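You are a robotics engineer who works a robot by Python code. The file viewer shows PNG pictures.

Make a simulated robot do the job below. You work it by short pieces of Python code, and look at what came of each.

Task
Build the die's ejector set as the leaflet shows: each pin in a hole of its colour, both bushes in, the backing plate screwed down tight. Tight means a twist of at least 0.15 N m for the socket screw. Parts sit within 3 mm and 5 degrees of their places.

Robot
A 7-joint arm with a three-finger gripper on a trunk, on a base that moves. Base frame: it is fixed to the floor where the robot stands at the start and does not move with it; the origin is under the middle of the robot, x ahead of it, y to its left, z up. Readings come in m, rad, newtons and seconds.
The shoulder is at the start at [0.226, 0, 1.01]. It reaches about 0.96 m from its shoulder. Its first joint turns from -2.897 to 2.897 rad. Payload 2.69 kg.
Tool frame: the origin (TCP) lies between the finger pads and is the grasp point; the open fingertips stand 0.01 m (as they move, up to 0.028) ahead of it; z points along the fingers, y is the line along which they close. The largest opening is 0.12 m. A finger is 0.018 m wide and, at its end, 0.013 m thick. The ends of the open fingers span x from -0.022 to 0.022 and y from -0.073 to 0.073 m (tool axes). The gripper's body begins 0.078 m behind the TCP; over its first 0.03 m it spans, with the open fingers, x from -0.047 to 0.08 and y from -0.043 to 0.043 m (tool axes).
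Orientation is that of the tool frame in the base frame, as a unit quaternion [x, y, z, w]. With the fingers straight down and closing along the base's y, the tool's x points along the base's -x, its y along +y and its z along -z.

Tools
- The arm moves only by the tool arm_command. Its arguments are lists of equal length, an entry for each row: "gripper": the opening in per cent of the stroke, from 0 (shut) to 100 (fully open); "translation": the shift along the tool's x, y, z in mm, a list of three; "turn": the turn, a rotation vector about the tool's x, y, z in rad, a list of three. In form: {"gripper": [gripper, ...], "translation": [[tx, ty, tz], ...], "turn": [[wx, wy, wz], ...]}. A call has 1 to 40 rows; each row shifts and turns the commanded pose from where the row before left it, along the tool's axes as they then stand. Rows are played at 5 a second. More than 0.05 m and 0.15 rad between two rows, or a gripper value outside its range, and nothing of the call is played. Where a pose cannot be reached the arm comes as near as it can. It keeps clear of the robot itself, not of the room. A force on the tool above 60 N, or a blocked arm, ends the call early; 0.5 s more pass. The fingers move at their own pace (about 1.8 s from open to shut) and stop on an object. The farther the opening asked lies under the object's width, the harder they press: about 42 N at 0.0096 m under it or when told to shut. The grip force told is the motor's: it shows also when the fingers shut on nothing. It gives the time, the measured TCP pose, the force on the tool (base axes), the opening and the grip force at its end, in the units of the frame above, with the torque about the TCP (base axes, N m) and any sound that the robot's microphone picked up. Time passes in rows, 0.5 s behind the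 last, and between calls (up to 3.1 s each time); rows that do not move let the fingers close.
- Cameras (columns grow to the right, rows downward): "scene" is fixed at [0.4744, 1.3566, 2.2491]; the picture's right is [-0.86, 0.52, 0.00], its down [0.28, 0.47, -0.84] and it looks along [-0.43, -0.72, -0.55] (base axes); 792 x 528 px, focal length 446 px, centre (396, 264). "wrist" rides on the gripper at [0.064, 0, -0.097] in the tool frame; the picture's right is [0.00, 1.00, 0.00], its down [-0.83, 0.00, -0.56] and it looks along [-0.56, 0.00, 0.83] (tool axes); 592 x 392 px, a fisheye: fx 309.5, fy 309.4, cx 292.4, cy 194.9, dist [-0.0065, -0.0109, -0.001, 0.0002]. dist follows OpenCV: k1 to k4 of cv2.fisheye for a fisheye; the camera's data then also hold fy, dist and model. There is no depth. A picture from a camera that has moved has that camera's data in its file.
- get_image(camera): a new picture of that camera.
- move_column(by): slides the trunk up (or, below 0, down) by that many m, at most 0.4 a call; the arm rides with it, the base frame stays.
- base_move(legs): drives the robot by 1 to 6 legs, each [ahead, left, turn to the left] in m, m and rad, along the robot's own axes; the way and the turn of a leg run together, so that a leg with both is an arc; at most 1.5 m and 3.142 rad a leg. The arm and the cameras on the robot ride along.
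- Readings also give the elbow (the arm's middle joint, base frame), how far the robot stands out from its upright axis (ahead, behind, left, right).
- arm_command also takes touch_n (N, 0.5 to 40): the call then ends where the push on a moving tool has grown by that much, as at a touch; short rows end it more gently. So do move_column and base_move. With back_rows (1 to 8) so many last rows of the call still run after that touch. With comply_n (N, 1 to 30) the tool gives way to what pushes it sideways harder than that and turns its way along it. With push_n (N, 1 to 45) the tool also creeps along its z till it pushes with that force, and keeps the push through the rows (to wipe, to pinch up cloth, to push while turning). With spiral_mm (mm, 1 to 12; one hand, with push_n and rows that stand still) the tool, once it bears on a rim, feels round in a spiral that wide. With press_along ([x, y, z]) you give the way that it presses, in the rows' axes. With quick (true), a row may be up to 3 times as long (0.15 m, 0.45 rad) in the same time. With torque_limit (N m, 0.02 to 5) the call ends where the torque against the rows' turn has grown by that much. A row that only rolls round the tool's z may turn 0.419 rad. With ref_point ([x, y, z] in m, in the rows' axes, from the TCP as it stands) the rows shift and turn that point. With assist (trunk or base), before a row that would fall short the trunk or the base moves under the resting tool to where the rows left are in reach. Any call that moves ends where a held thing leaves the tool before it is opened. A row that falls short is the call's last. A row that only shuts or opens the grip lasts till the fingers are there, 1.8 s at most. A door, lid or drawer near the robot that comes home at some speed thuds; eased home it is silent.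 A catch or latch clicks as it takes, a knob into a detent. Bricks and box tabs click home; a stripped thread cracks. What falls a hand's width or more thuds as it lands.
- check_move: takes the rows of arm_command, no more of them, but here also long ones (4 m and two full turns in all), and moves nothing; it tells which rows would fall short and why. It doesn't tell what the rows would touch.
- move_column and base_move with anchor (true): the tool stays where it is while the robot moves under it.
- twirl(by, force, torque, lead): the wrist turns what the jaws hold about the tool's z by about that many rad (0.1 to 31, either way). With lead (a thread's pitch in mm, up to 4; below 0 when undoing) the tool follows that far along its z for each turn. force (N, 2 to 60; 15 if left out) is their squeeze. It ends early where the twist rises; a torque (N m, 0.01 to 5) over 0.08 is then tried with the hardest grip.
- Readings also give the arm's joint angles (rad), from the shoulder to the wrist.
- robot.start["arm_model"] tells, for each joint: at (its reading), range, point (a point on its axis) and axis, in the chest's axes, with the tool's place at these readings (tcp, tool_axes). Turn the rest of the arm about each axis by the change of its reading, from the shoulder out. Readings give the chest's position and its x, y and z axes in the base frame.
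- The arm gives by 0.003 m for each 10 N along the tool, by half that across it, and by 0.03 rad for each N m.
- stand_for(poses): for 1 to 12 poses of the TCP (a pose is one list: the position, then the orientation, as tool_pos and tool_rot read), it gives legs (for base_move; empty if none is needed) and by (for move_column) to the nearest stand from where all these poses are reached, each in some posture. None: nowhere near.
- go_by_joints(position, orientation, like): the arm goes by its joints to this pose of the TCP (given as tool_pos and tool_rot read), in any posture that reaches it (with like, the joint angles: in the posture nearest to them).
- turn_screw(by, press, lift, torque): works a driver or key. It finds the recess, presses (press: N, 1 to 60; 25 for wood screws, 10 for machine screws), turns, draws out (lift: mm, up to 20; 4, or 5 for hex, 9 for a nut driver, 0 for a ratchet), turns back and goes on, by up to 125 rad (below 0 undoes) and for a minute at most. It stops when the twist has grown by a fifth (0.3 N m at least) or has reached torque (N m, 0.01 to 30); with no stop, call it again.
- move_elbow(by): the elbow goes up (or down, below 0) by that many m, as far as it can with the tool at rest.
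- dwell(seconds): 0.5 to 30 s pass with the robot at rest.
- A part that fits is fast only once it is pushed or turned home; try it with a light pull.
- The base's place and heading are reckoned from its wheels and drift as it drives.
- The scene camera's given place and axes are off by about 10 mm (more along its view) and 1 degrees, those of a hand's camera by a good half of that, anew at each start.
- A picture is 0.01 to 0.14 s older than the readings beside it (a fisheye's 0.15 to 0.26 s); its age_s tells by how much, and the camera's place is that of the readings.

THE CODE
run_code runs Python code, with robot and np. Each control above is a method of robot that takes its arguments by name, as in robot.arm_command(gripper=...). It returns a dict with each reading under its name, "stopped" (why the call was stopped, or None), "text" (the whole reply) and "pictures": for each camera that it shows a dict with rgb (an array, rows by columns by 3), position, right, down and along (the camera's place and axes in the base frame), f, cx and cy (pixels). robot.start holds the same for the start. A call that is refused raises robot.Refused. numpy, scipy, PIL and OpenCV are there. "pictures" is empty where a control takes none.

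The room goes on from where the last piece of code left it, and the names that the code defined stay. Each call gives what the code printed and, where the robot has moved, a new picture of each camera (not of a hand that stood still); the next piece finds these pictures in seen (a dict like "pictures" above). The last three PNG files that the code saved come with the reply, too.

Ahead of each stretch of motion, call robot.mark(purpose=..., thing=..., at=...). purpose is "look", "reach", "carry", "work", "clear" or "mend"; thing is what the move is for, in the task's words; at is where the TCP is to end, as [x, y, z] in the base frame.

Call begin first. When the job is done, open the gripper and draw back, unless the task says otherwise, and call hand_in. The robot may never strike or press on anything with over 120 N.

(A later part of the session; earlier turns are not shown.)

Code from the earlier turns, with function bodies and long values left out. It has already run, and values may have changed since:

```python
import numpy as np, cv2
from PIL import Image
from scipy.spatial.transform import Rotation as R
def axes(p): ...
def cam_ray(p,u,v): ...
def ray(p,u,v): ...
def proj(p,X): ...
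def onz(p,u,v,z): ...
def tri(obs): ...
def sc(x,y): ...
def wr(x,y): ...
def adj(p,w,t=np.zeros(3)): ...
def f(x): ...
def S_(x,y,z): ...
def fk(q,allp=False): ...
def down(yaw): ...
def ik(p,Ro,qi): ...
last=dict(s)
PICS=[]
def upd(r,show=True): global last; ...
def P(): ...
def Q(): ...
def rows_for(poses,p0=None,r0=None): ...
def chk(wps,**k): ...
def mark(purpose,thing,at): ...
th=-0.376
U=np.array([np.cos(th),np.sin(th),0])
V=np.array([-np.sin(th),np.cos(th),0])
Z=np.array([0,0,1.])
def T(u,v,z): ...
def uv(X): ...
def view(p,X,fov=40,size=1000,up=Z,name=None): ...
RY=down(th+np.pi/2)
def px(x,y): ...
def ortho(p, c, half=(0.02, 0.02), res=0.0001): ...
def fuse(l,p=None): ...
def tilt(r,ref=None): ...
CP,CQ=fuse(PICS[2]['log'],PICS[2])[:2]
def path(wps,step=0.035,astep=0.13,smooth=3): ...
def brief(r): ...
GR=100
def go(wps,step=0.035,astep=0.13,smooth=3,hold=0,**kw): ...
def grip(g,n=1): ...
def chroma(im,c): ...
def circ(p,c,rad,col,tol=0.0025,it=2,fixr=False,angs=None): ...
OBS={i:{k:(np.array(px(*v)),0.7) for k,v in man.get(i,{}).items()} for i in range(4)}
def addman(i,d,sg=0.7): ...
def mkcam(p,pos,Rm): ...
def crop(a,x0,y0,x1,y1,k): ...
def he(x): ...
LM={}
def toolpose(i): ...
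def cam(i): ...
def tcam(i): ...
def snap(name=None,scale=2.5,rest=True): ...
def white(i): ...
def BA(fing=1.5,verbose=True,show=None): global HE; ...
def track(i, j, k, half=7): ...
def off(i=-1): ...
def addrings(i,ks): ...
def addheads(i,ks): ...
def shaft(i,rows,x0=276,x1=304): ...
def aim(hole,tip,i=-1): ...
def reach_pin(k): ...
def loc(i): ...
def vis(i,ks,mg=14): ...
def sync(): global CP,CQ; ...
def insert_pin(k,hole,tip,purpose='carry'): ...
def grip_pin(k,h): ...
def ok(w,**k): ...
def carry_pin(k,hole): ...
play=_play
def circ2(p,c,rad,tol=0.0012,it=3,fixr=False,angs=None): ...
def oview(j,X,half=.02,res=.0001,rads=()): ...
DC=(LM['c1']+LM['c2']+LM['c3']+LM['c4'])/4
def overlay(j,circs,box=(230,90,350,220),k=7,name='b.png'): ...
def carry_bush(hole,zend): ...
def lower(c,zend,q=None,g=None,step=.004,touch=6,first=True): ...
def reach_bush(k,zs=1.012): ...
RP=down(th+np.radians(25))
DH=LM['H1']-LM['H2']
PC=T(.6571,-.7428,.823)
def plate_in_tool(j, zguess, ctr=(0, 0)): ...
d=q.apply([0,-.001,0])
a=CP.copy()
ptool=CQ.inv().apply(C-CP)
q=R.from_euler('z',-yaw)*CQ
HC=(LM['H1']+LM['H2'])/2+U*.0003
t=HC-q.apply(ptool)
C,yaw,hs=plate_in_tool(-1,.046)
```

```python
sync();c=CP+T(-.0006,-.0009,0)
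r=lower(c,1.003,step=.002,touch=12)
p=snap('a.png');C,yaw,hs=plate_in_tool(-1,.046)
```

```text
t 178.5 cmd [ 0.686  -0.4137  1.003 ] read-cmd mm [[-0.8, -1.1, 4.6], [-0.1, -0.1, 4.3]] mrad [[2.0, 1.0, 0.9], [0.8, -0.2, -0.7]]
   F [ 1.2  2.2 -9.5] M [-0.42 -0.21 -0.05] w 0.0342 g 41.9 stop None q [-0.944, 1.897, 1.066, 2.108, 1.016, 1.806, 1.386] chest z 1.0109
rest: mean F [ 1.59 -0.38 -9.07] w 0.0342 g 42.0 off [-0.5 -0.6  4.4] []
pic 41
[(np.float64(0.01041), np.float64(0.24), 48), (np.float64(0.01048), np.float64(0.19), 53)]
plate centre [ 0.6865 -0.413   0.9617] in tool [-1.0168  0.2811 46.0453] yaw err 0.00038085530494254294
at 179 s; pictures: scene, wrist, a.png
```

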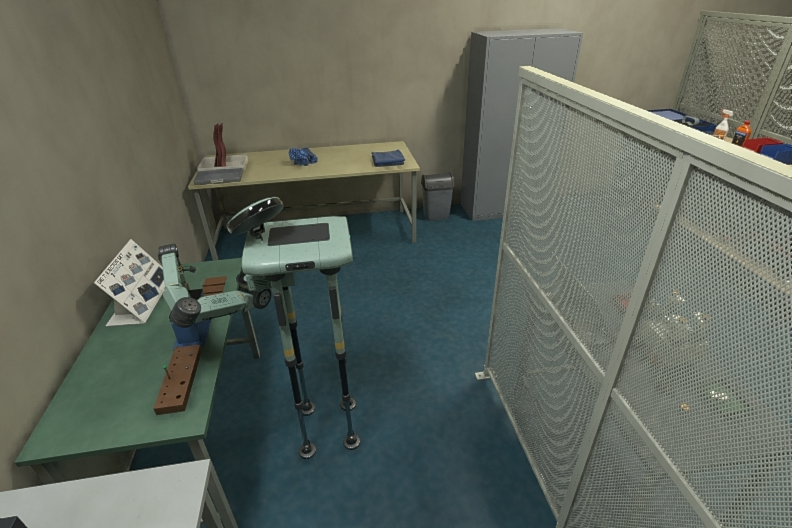

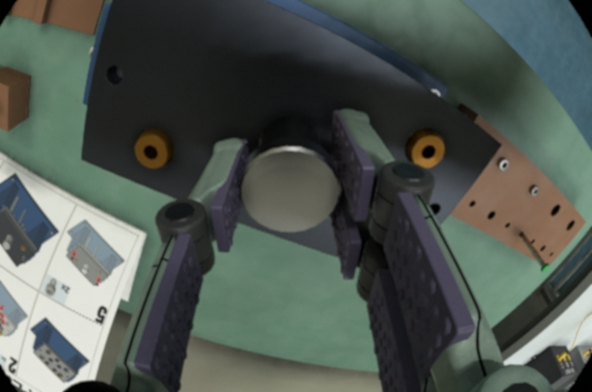

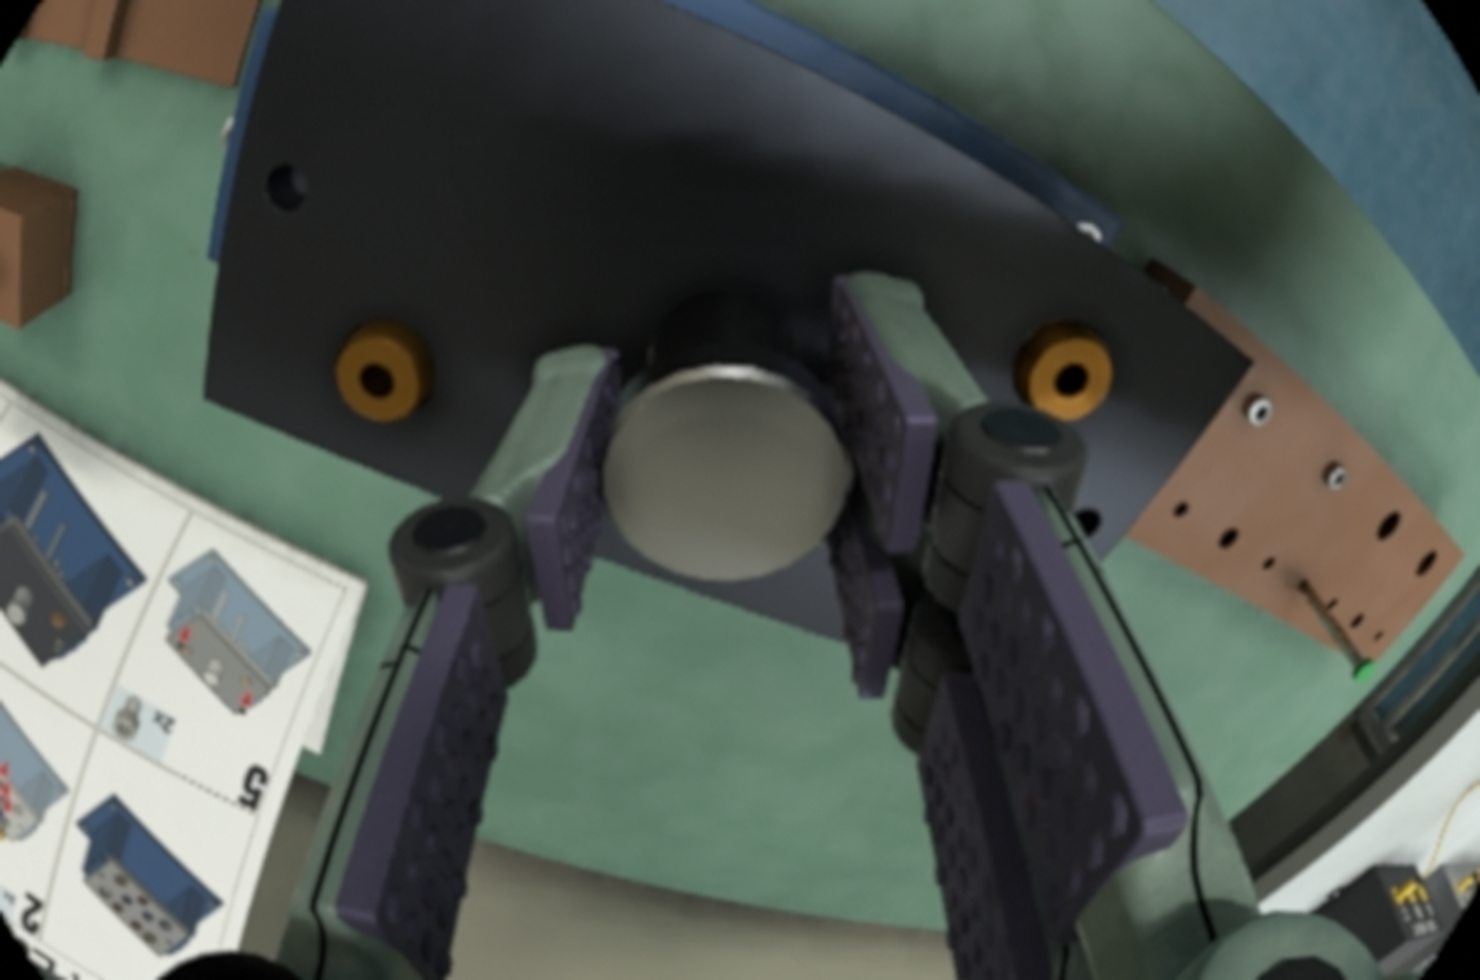

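```python
mark('clear','backing plate',CP)
grip(46)
p=snap();IPL=len(PICS)-1
a,b=toolpose(-1);print(uv(a))
for k in('H1','H2'):
    cc,rad,e=circ(cam(-1),np.r_[LM[k][:2],.9678],.0035,'K',tol=.003,it=4);print(k,uv(cc),uv(cc-LM[k])*1000,rad,e)
x=circ2(cam(-1),np.r_[LM['T1'][:2],.9619],.0043,tol=.002);print(uv(x[0]),x[1:],uv(LM['T1']),uv(LM['T2']))
sobs={'s1':[(0,(439,74)),(10,(385,37)),(13,(396,117)),(36,(301,263))],'s2':[(0,(493.5,84)),(16,(382,96)),(36,(299,307))]}
for k,o in sobs.items():
    LM[k],e=tri([(cam(j),*a) for j,a in o]);print(k,uv(LM[k]),e)
Image.fromarray(np.vstack([np.hstack([oview(j,LM['s1'],.014,.00008,[.0065]) for j in(0,10,13,36)]),np.hstack([oview(j,LM['s2'],.014,.00008,[.0065]) for j in(0,16,36,41)])])).save('a.png')
Image.fromarray(np.hstack([crop(PICS[13]['rgb'],375,95,415,135,14),crop(PICS[41]['rgb'],33,267,73,307,14)[::-1,::-1]])).save('b.png')
```

```text
t 181.2 cmd [ 0.686  -0.4137  1.003 ] read-cmd mm [[-0.5, -1.3, 5.0], [0.8, -1.0, 4.2]] mrad [[2.0, 1.0, 0.9], [0.5, -1.0, -2.1]]
   F [-0.   0.6  0.1] M [ 0.01 -0.05  0.03] w 0.0549 g 0.2 stop None q [-0.941, 1.897, 1.068, 2.105, 1.018, 1.806, 1.388] chest z 1.0105
    mean force: [0.19, -0.09, -2.0]
rest: mean F [ 0.11 -0.09 -0.23] w 0.0549 g 0.0 off [ 0.1 -1.   4.6] []
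pic 42
[ 0.6865 -0.4141  1.0081]
H1 [ 0.7154 -0.4741  0.9678] [ 0.071  -0.4098 15.8984] 0.003610412420198498 0.05230456820036841
H2 [ 0.6573 -0.3526  0.9678] [ 0.2477 -0.4684 15.9009] 0.003511472631197717 0.04884338501978979
[ 0.6867 -0.505   0.9619] (np.float64(0.0045592446822924956), np.float64(0.06666612017627513), 65) [ 0.6862 -0.505   0.9519] [ 0.6855 -0.321   0.9519]
s1 [ 0.6448 -0.1731  0.8455] [0.9, 0.3, 0.41, 0.65]
s2 [ 0.6451 -0.0933  0.8455] [0.78, 0.43, 0.6]
at 182 s; pictures: scene, wrist, a.png, b.png
```

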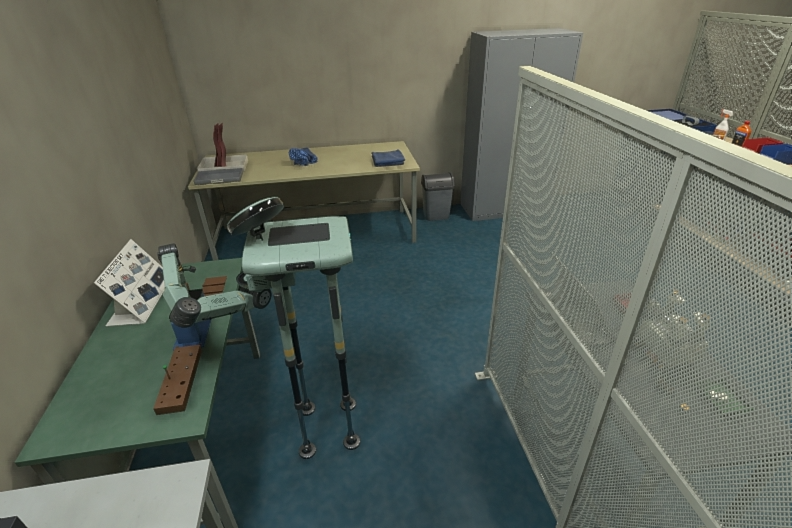

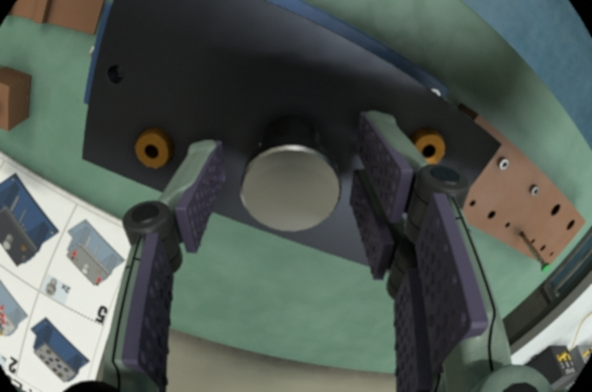

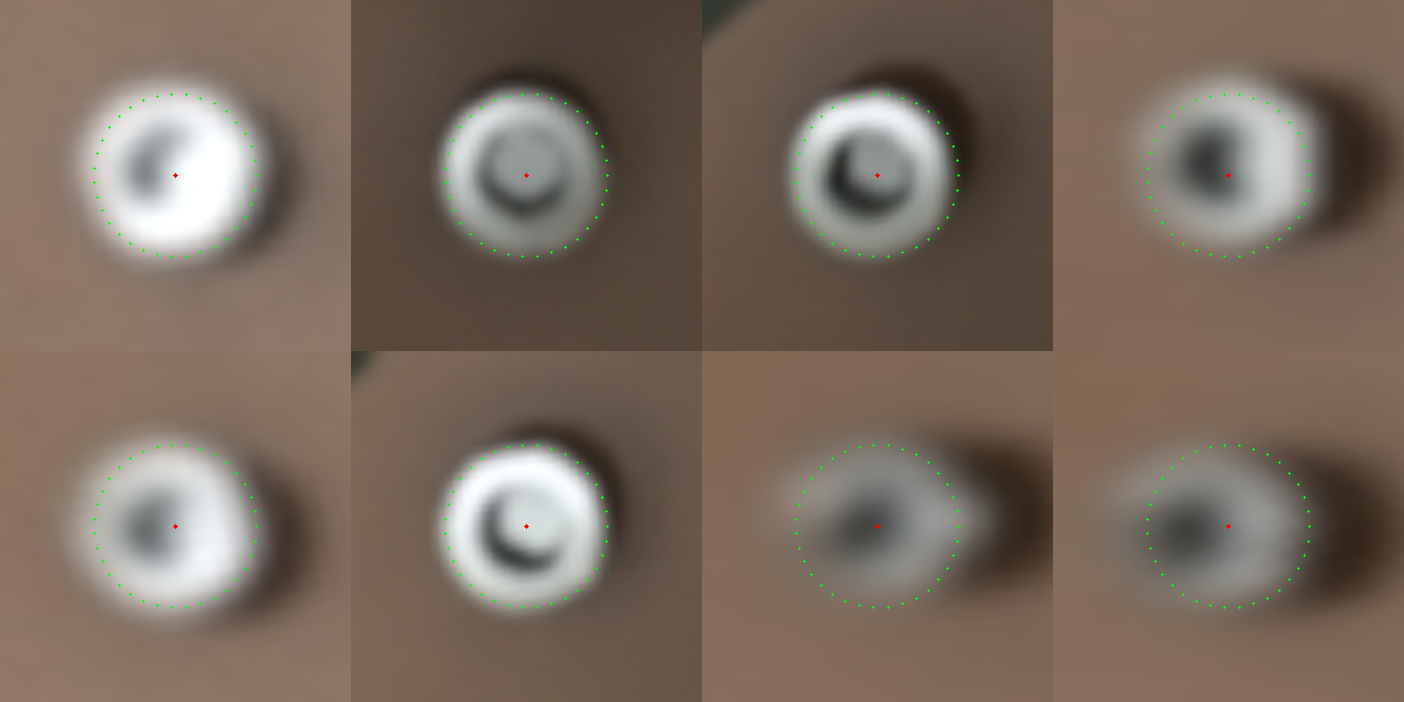

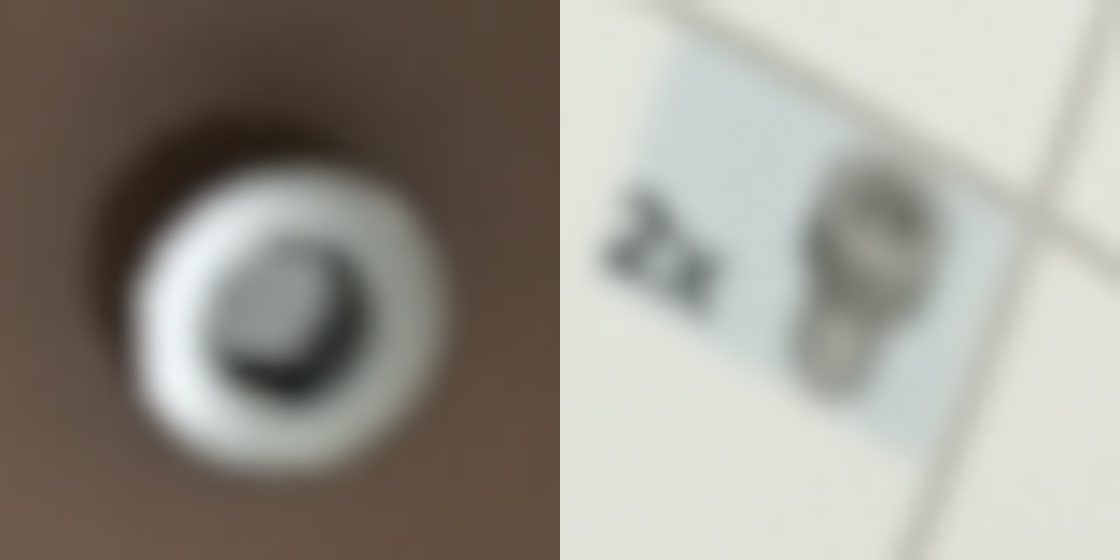

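```python
sync()
LM['s1']=T(.6449,-.1727,.845);LM['s2']=T(.6449,-.0928,.845)
def screw_in_tool(X):
    a,b=toolpose(-1);c=circ2(cam(-1),X,.0065,tol=.003,fixr=True,angs=np.linspace(0,2*np.pi,72,endpoint=False));c=circ2(cam(-1),c[0],.0065,tol=.0008,fixr=True)
    h=b.inv().apply(c[0]-a);print('head in tool',h*1000,c[1:]);return h
t=LM['s1']+Z*.026;g=24
mark('reach','socket screw',t)
go([(np.r_[CP[:2],1.06],CQ,46,.02),(T(.66,-.30,1.055),R.concatenate([RP,RY,RY]).mean(),g,.035),(np.r_[t[:2],1.0],RY,g,.035),(t+Z*.03,RY,g,.03),(t,RY,g,.014)])
p=snap();h=screw_in_tool(LM['s1'])
overlay(-1,[(h,.0065,(0,255,0))],box=(240,110,340,210),k=8)
```

```text
t 186.0 cmd [ 0.6449 -0.1727  0.871 ] read-cmd mm [[0.4, 1.5, -3.1], [0.3, 0.6, -2.0]] mrad [[-1.1, -1.7, -1.0], [-0.6, -3.5, -2.6]]
   F [0.4 0.9 9.3] M [ 0.01  0.21 -0.04] w 0.0285 g 0.2 stop None q [-1.695, 1.714, 1.346, 2.314, 1.314, 1.634, 0.93] chest z 1.0123
rest: mean F [0.22 0.48 8.87] w 0.0285 g 0.1 off [ 0.5  0.9 -2.5] []
pic 43
head in tool [10.2151  0.6795 23.4595] (0.0065, np.float64(0.2765840802774408), 60)
at 187 s; pictures: scene, wrist, b.png
```

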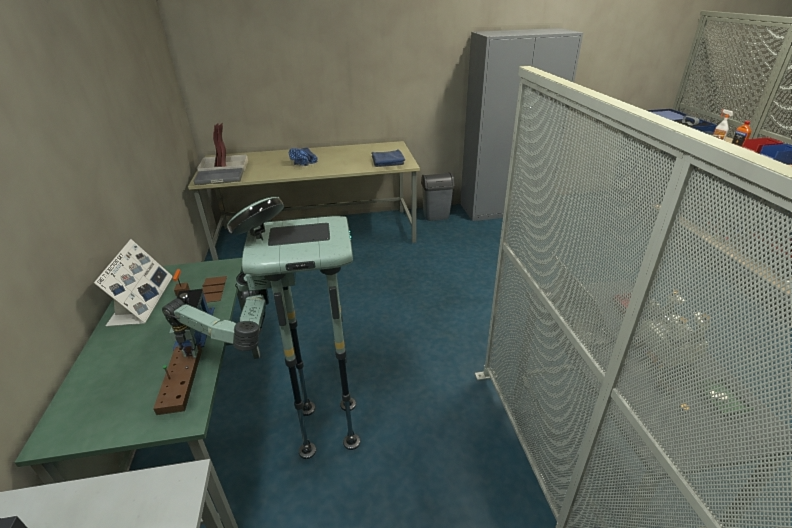

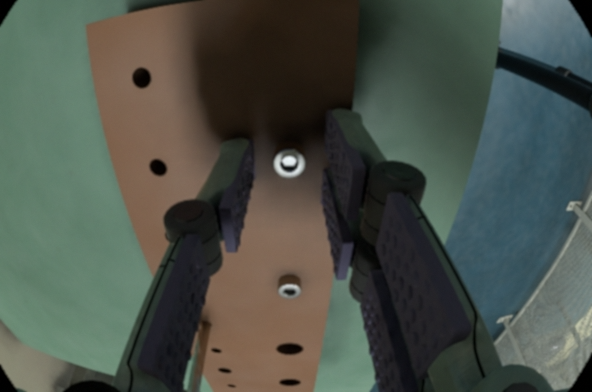

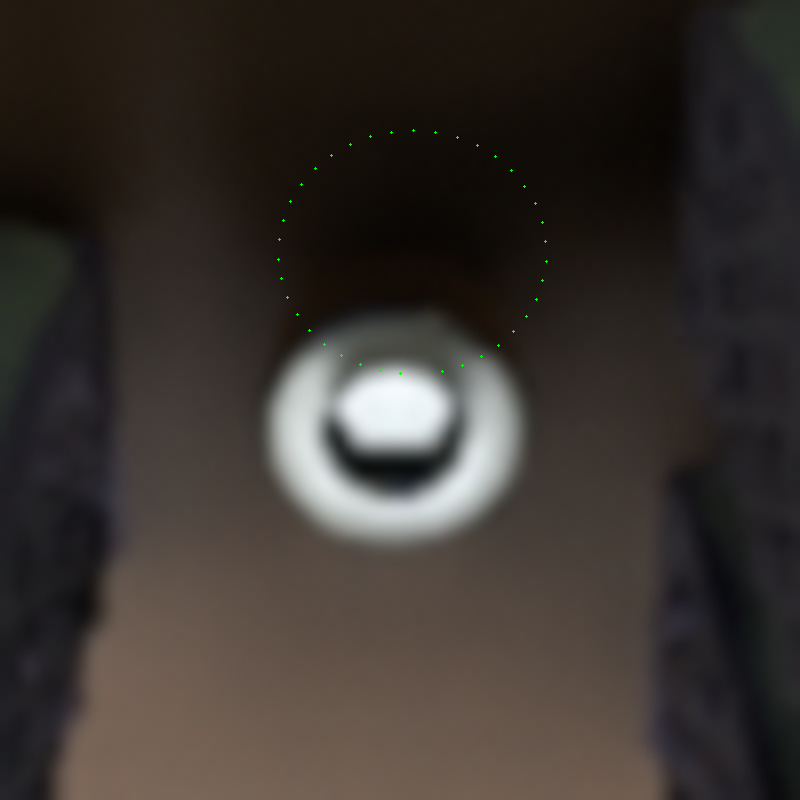

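```python
def screw_in_tool(X,j=-1):
    a,b=toolpose(j);away=-b.apply([1,0,0]);az=np.arctan2(away@V,away@U)
    c=circ(cam(j),X,.0065,'W',tol=.002,it=4,fixr=True,angs=az+np.linspace(-2.2,2.2,60))
    h=b.inv().apply(c[0]-a);print('head in tool',h*1000,c[1:],uv(c[0]));return h
h=screw_in_tool(LM['s1'])
mark('mend','socket screw',P()+Z*.001)
d=CQ.apply([h[0],h[1]-.0004,0])
play([(CP+Z*.0035,CQ,24),(CP+Z*.0035+d,CQ,24)])
p=snap();h=screw_in_tool(LM['s1']);print(uv(toolpose(-1)[0]))
```

```text
head in tool [ 0.7001 -0.1504 23.4569] (0.0065, np.float64(0.14771529622047863)) [ 0.6454 -0.1724  0.845 ]
t 187.2 cmd [ 0.6455 -0.1734  0.8745] read-cmd mm [[-0.5, 1.2, -4.7], [-0.7, 0.4, -4.7]] mrad [[-0.6, -4.4, -1.0], [-0.3, -2.3, -2.4]]
   F [ 0.9 -0.5 -1. ] M [ 0.01 -0.03 -0.01] w 0.0285 g 0.1 stop None q [-1.695, 1.717, 1.342, 2.316, 1.309, 1.635, 0.927] chest z 1.0119
rest: mean F [-0.06 -0.04 -0.18] w 0.0285 g 0.1 off [-0.6  0.6 -4.3] []
pic 44
head in tool [-0.393  -0.2524 24.6017] (0.0065, np.float64(0.10782988106497732)) [ 0.6453 -0.1726  0.845 ]
[ 0.6449 -0.173   0.8696]
at 188 s; pictures: scene, wrist
```

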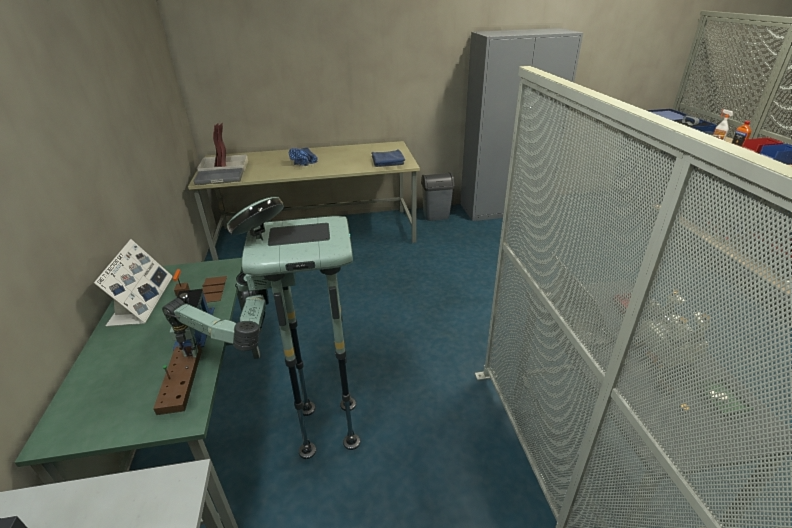

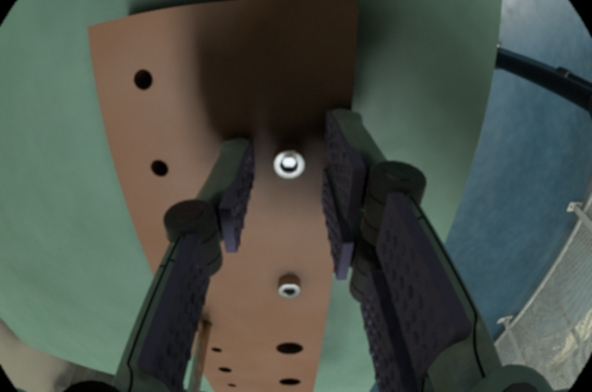

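```python
ZP=.9619
PH={'T1':np.r_[(LM['T1']+T(.0003,.0002,0))[:2],ZP],'T2':np.r_[(LM['T2']+T(.0003,0,0))[:2],ZP]}
sync();q=CQ;g=3;grip(g)
assert last['grip_force']>15 and last['width']>.008
R1_=down(th+np.radians(115));H=PH['T1'];a=CP.copy()
mark('carry','socket screw',H+Z*.04)
go([(a+Z*.03,q,g,.012),(T(.65,-.19,.98),RY,g,.03),(T(.67,-.28,1.07),RY,g,.035),(T(.68,-.37,1.082),R.concatenate([RY,R1_]).mean(),g),(np.r_[(H+V*.02)[:2],1.08],R1_,g),(np.r_[H[:2],1.05],R1_,g,.02),(np.r_[H[:2],1.023],R1_,g,.012)])
p=snap('a.png');a,b=toolpose(-1)
h=screw_in_tool(a+b.apply([0,.0005,.0246]))
hh=b.inv().apply(H-a);print(hh*1000,tilt(b,R1_))
cc,rad,e=circ(cam(-1),np.r_[LM['H1'][:2],.9678],.0035,'K',tol=.003,it=4);print(uv(cc),rad,e)
overlay(-1,[(h,.0065,(0,255,0)),(hh,.0045,(255,0,255)),(h+[0,0,.024],.004,(0,255,255))],box=(250,100,330,190),k=10)
im=np.array(Image.open('b.png'));Image.fromarray((255*(im/255.)**.5).astype(np.uint8)).save('b.png')
```

```text
t 188.7 cmd [ 0.6449 -0.173   0.8696] read-cmd mm [[0.1, 0.9, 0.6], [0.2, -0.0, 0.9]] mrad [[-0.4, -0.4, 1.7], [0.1, -0.3, 0.0]]
   F [-0.3  0.7  0.5] M [-0.01 -0.01  0.03] w 0.011 g 26.5 stop None q [-1.695, 1.717, 1.34, 2.316, 1.309, 1.635, 0.927] chest z 1.012
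    mean force: [-0.07, -0.01, 0.16]
t 193.4 cmd [ 0.6865 -0.5048  1.023 ] read-cmd mm [[0.5, 0.7, 0.1], [1.5, 0.0, -0.3]] mrad [[-0.7, -1.9, 1.9], [-2.0, -1.3, 0.5]]
   F [0.1 0.2 0.2] M [-0.01  0.02 -0.02] w 0.011 g 26.2 stop None q [-0.684, 1.984, 1.126, 1.991, 1.004, 1.766, -0.325] chest z 1.0105
rest: mean F [-0.07 -0.47 -0.13] w 0.011 g 25.7 off [ 1.   0.2 -0.2] []
pic 45
head in tool [-0.3262  1.5907 24.599 ] (0.0065, np.float64(0.13959949424981757)) [ 0.6857 -0.5046  0.9981]
[ 0.108   1.0431 60.7576] [-0.0017 -0.0011  0.001 ]
[ 0.7152 -0.4737  0.9678] 0.00338285581542725 0.04054773221433576
at 194 s; pictures: scene, wrist, a.png, b.png
```

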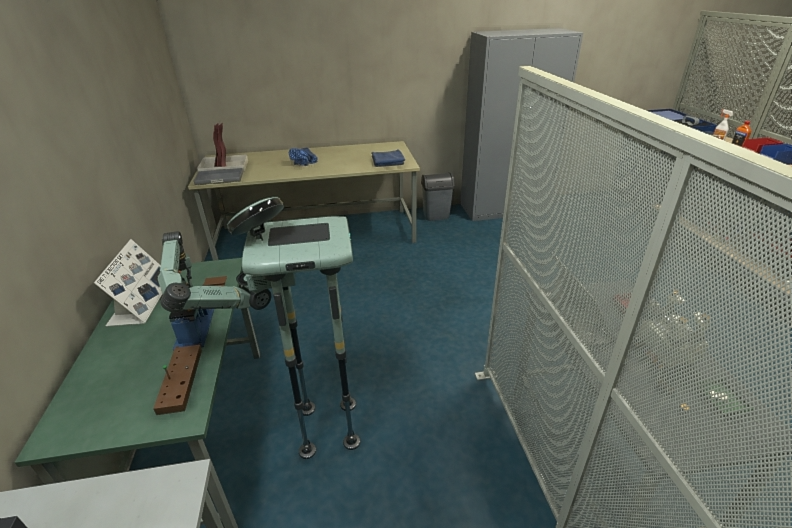

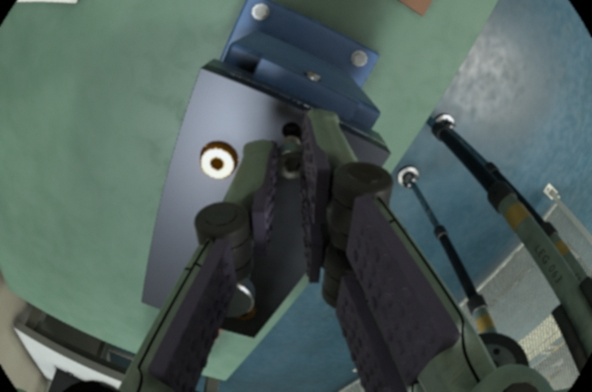

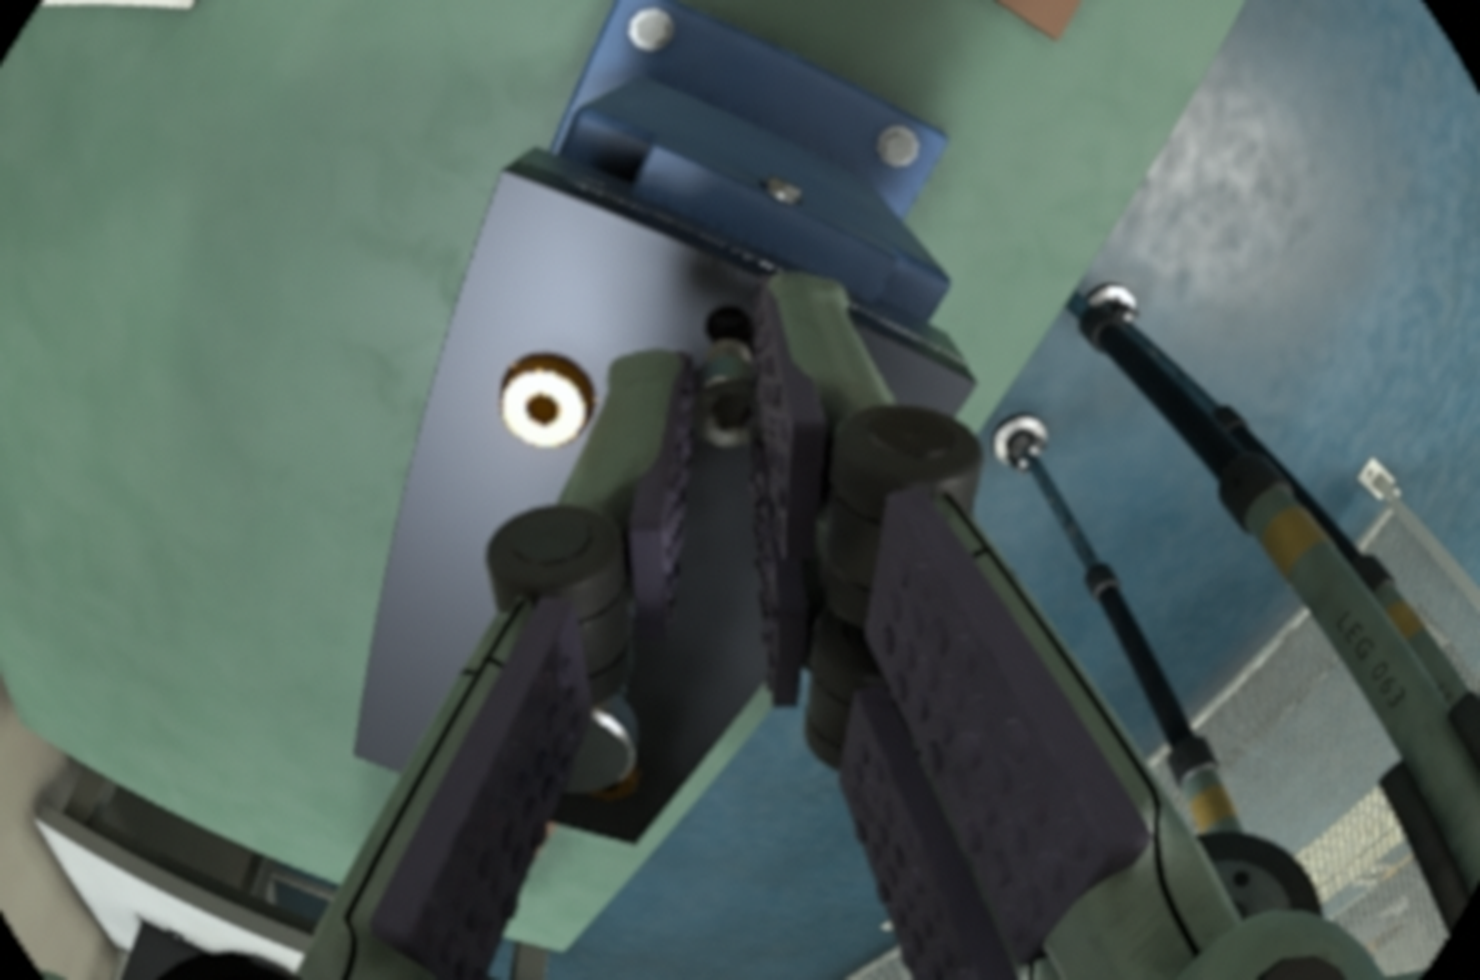

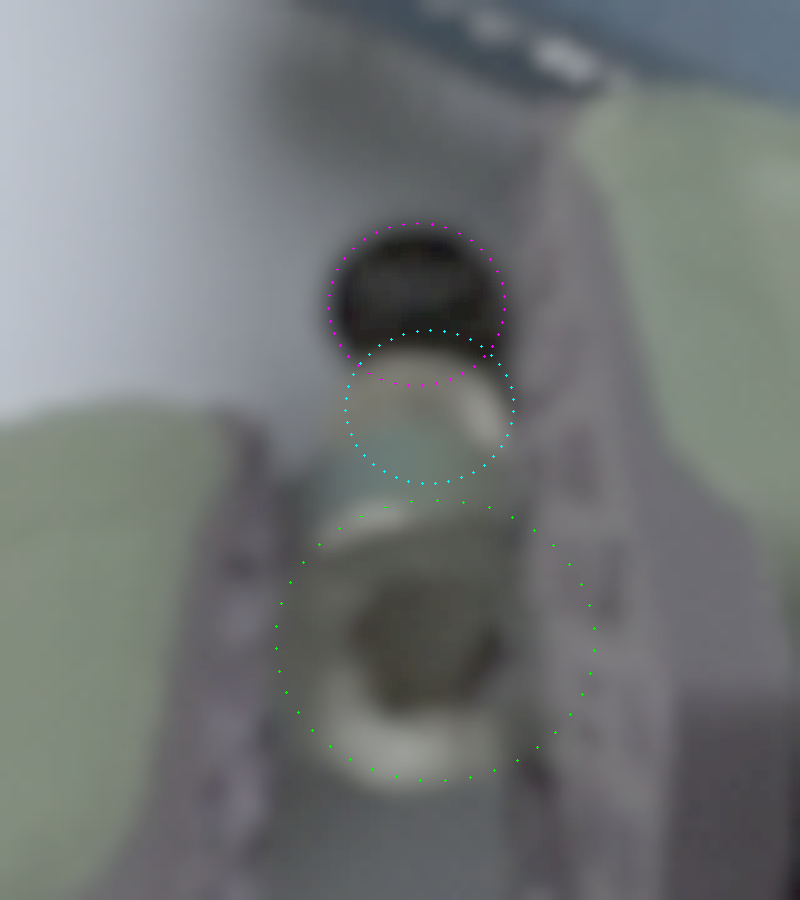

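```python
sync();c=PH['T1']-CQ.apply([-.0004,.001,.047])
mark('carry','socket screw',np.r_[c[:2],.998])
r=lower(c,.9945,step=.0025,touch=4,first=False)
p=snap();a,b=toolpose(-1);hh=b.inv().apply(PH['T1']-a);print(hh*1000,uv(a))
def gam(name='b.png'):
    im=np.array(Image.open(name));Image.fromarray((255*(im/255.)**.6).astype(np.uint8)).save(name)
overlay(-1,[((-.0004,.001,.0246),.0065,(0,255,0)),(hh,.0045,(255,0,255))],box=(250,100,330,190),k=10);gam()
```

```text
t 197.0 cmd [ 0.6875 -0.5047  0.9945] read-cmd mm [[0.5, 0.3, 3.8], [0.3, 0.2, 3.1]] mrad [[-0.1, 1.9, 0.9], [-0.5, 2.2, 1.5]]
   F [-0.1  0.7 -0.2] M [-0.03 -0.    0.03] w 0.011 g 25.7 stop stopped in row 12: the force on the tool changed by as much as was asked; the commanded pose now lies on the row's line, as far along as the tool got q [-0.691, 1.957, 1.166, 2.037, 1.038, 1.726, -0.337] chest z 1.0105
    stopped in row 12: the force on the tool changed by as much as was asked; the commanded pose now lies on the row's line, as far along as the tool got
   resync [ 0.6879 -0.5045  0.9979]
rest: mean F [-0.15  0.34 -0.03] w 0.011 g 25.9 off [-0.  0. -0.] []
pic 46
[ 0.1617  1.3406 36.0093] [ 0.6876 -0.504   0.9979]
at 197 s; pictures: scene, wrist, b.png
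```

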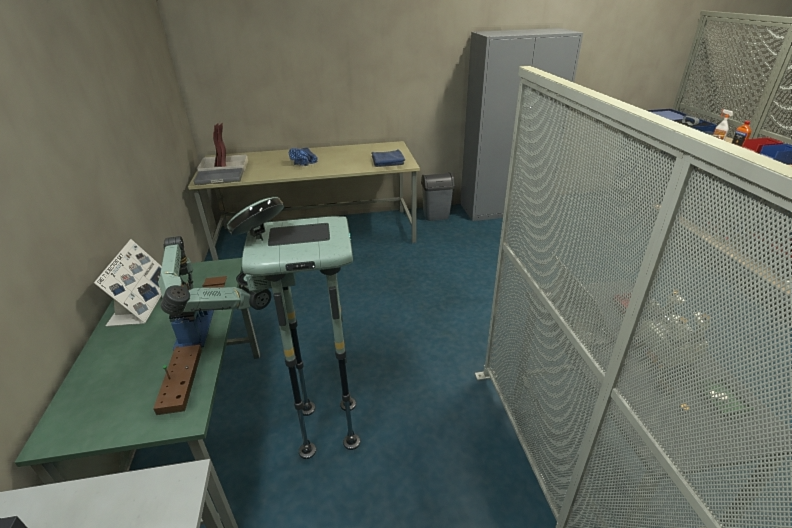

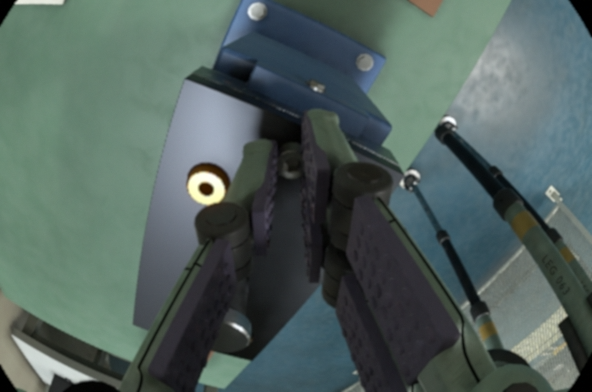

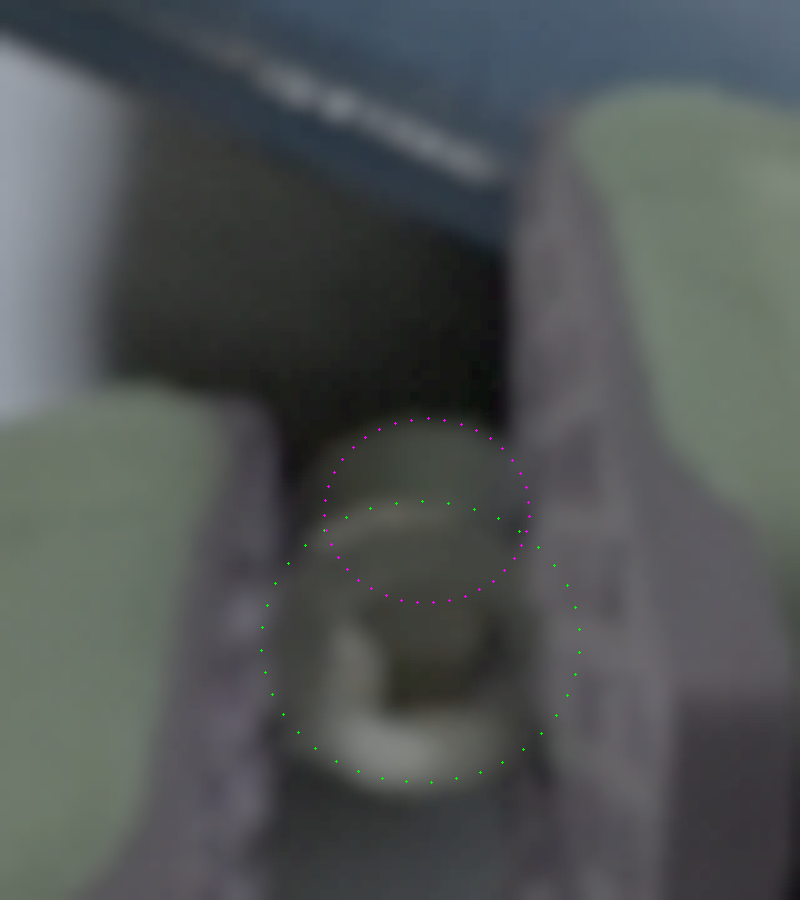

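```python
sync()
mark('work','socket screw',CP-Z*.004)
play([(CP-Z*.0015,CQ,GR)])
def twirl(**k):
    global CP,CQ,GR
    r=robot.twirl(**k);upd(r,False);brief(r);CP,CQ=fuse(r)[:2];GR=r['width']/.0012
    print('now',uv(CP),'yaw',np.degrees((CQ*down(th).inv()).as_rotvec()));return r
r=twirl(by=3.1,lead=1.25,force=15)
p=snap('a.png');a,b=toolpose(-1);hh=b.inv().apply(PH['T1']-a);print(hh*1000,uv(a))
overlay(-1,[(hh-[0,0,.0114],.0065,(0,255,0)),(hh,.0045,(255,0,255))],box=(250,100,330,190),k=10);gam()
```

```text
t 197.7 cmd [ 0.6876 -0.504   0.9964] read-cmd mm [[0.3, -0.4, 1.9], [0.0, -0.3, 1.0]] mrad [[0.4, -0.2, 0.6], [1.1, -2.0, -0.1]]
   F [ 0.3 -0.2  3.2] M [-0.01  0.03  0.  ] w 0.011 g 25.7 stop None q [-0.691, 1.957, 1.166, 2.039, 1.04, 1.726, -0.337] chest z 1.0106
t 203.3 cmd [ 0.6876 -0.504   0.9964] read-cmd mm [[-2.3, -1.9, -0.0], [-2.0, -2.2, -0.3]] mrad [[-4.2, -2.3, -3102.8], [-3.3, -4.6, -3101.6]]
   F [-0.7 -0.8 -0.1] M [-0.02 -0.02 -0.01] w 0.0182 g 0.0 stop None q [-0.534, 1.674, 1.007, 2.042, 1.192, 2.011, 2.611] chest z 1.0102
    mean force: [-0.39, 0.34, 1.37]
    fingers rolled: 3.107
    strokes: 2
now [ 0.6855 -0.5061  0.9963] yaw [ -0.0189   0.0931 -62.669 ]
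rest: mean F [-0.07 -0.49  0.38] w 0.0182 g 0.0 off [0.3 0.4 0.1] []
pic 47
[ 0.8259  1.4975 34.2754] [ 0.6856 -0.5062  0.9962]
at 204 s; pictures: scene, wrist, a.png, b.png
```

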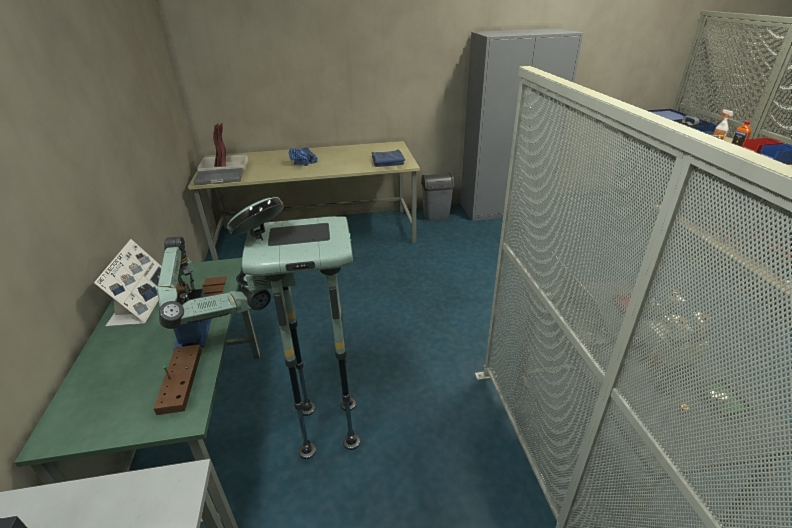

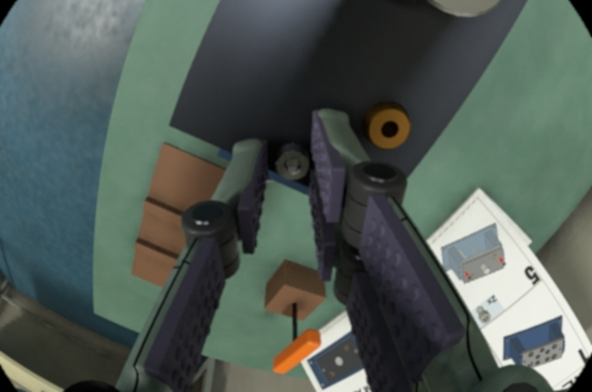

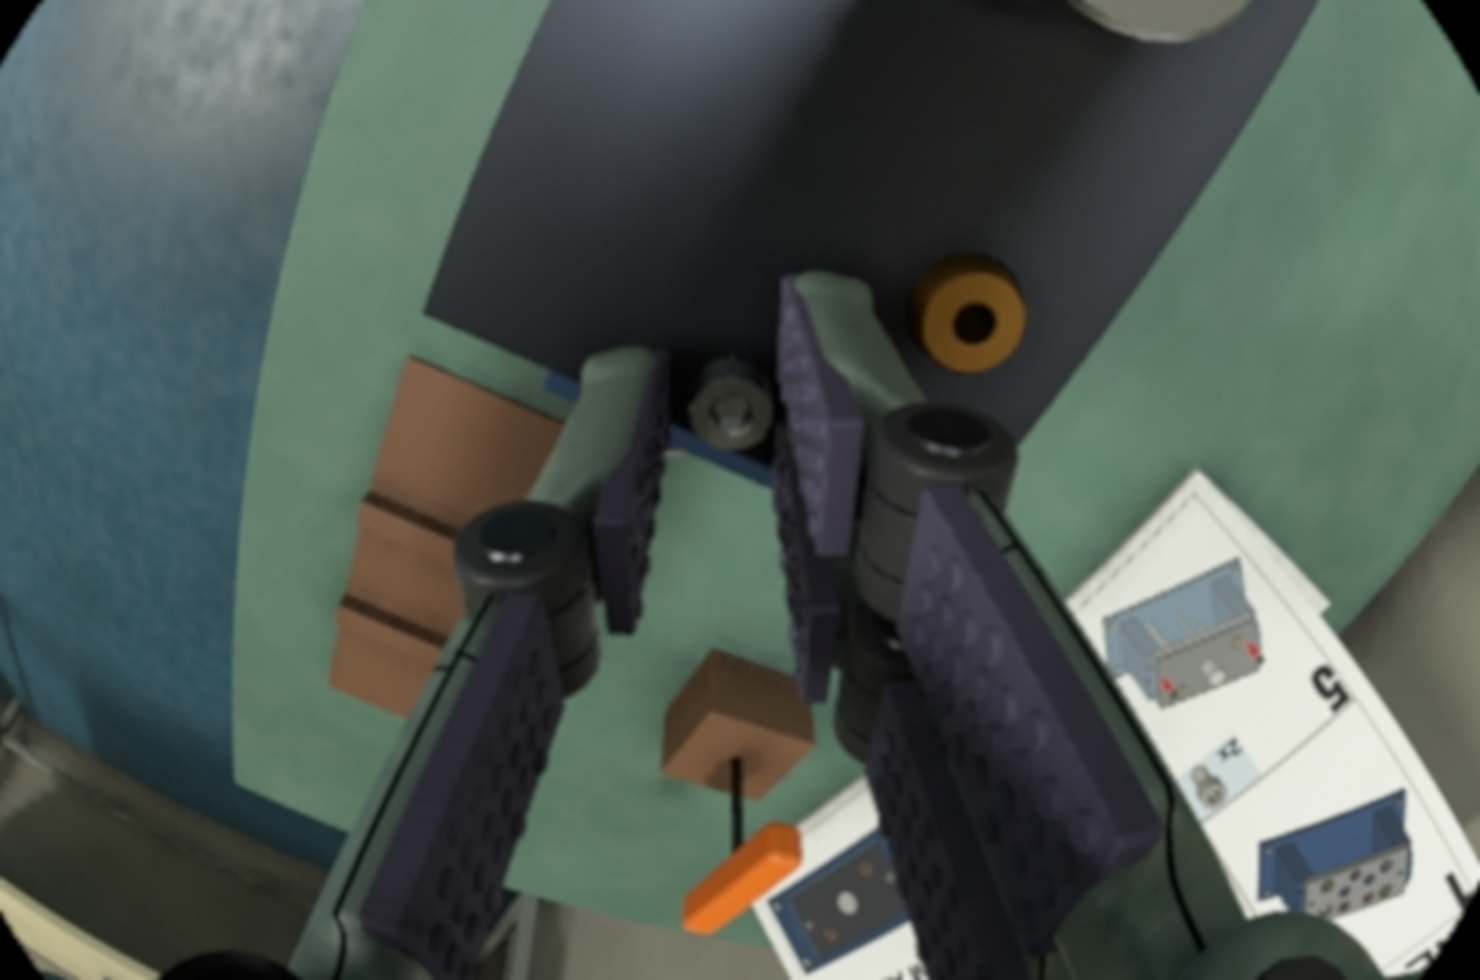

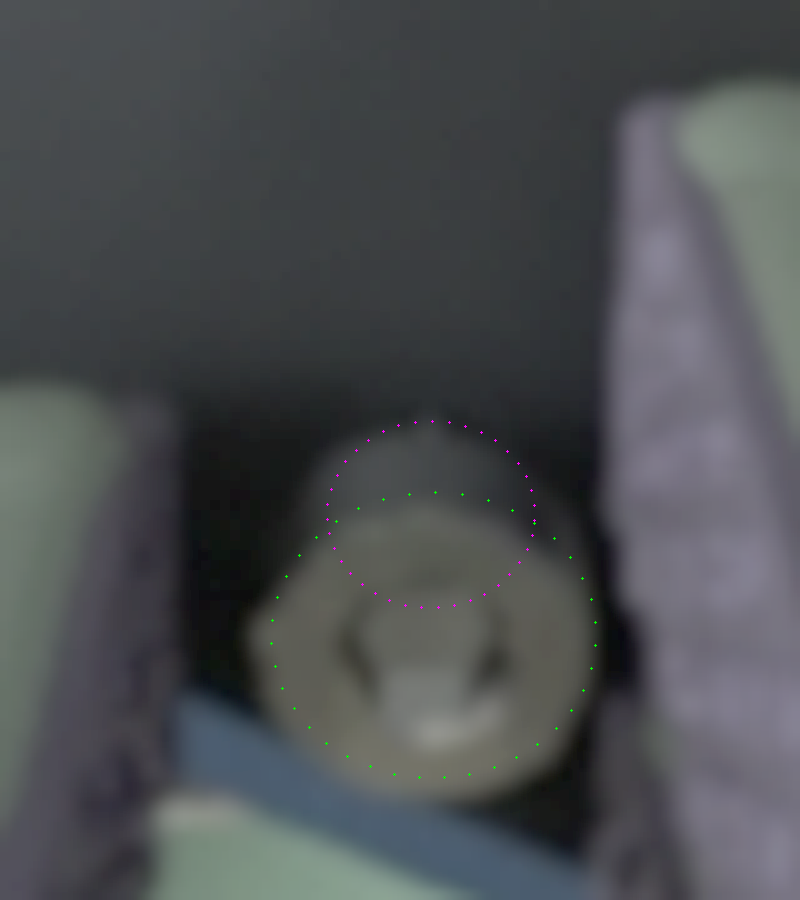

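```python
BT={'H1':T(.7154,-.4738,.9678),'H2':T(.6573,-.3524,.9678)}
def loc_bush(ks,j=-1):
    j=j%len(PICS);OBS.setdefault(j,{})
    for k in ks:
        LM['b'+k]=BT[k];cc,rad,e=circ(cam(j),BT[k],.0035,'K',tol=.003,it=4);print(k,uv(cc-BT[k])*1000,rad,e)
        if e<.15: OBS[j]['b'+k]=(proj(cam(j),cc),.2)
    loc(j)
def head_h(hole,j=-1):
    a,b=toolpose(j);away=-b.apply([1,0,0]);az=np.arctan2(away@V,away@U)
    for dz in(.008,.010,.012):
        c=circ2(cam(j),PH[hole]+Z*dz,.0066,tol=.0012,it=3,fixr=True,angs=az+np.linspace(-1.8,1.8,60));print(dz,b.inv().apply(c[0]-PH[hole])*1000,c[2:])
loc_bush(['H1']);head_h('T1');IK=len(PICS)-1
r=twirl(by=28,lead=1.25,force=15)
p=snap('a.png');a,b=toolpose(-1);hh=b.inv().apply(PH['T1']-a);print(hh*1000,uv(a))
overlay(-1,[(hh-[0,0,.008],.0065,(0,255,0)),(hh,.0065,(255,0,255))],box=(250,100,330,190),k=10);gam()
```

```text
H1 [-0.261  -0.3647  0.    ] 0.0036496059347684495 0.03602722250868946
loc [0.2 0.4 0. ] [ 0.1 -0.   0. ] res 0.1
0.008 [ 0.0027  0.8968 -8.001 ] (np.float64(0.27798293360360504), 39)
0.01 [ -1.6512   0.1617 -10.0001] (np.float64(0.08058921884037656), 60)
0.012 [ -0.4228   0.0809 -12.0001] (np.float64(0.06715698266430592), 60)
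t 272.8 cmd [ 0.6855 -0.5061  0.9963] read-cmd mm [[0.2, 0.9, -5.8], [3.1, 1.9, -5.4]] mrad [[-12.0, -9.3, -2951.6], [-10.7, -8.9, -2950.9]]
   F [-0.3  0.4  0.4] M [ 0.01 -0.04 -0.01] w 0.0178 g 0.0 stop it turns too hard, or the strokes slip, at about 0.33 N m q [-0.763, 2.112, 1.255, 2.047, 0.946, 1.566, -0.469] chest z 1.0109
    mean force: [0.48, 0.35, 0.72]
    fingers rolled: 22.532
    strokes: 12
    stopped: it turns too hard, or the strokes slip, at about 0.33 N m
now [ 0.6871 -0.5047  0.9907] yaw [  0.3572   0.4906 128.2346]
rest: mean F [-0.26  0.    0.24] w 0.0178 g 0.0 off [-0.1  0.2  0.1] []
pic 48
[ 0.097   0.5478 29.1854] [ 0.687  -0.5042  0.9911]
at 273 s; pictures: scene, wrist, a.png, b.png
```

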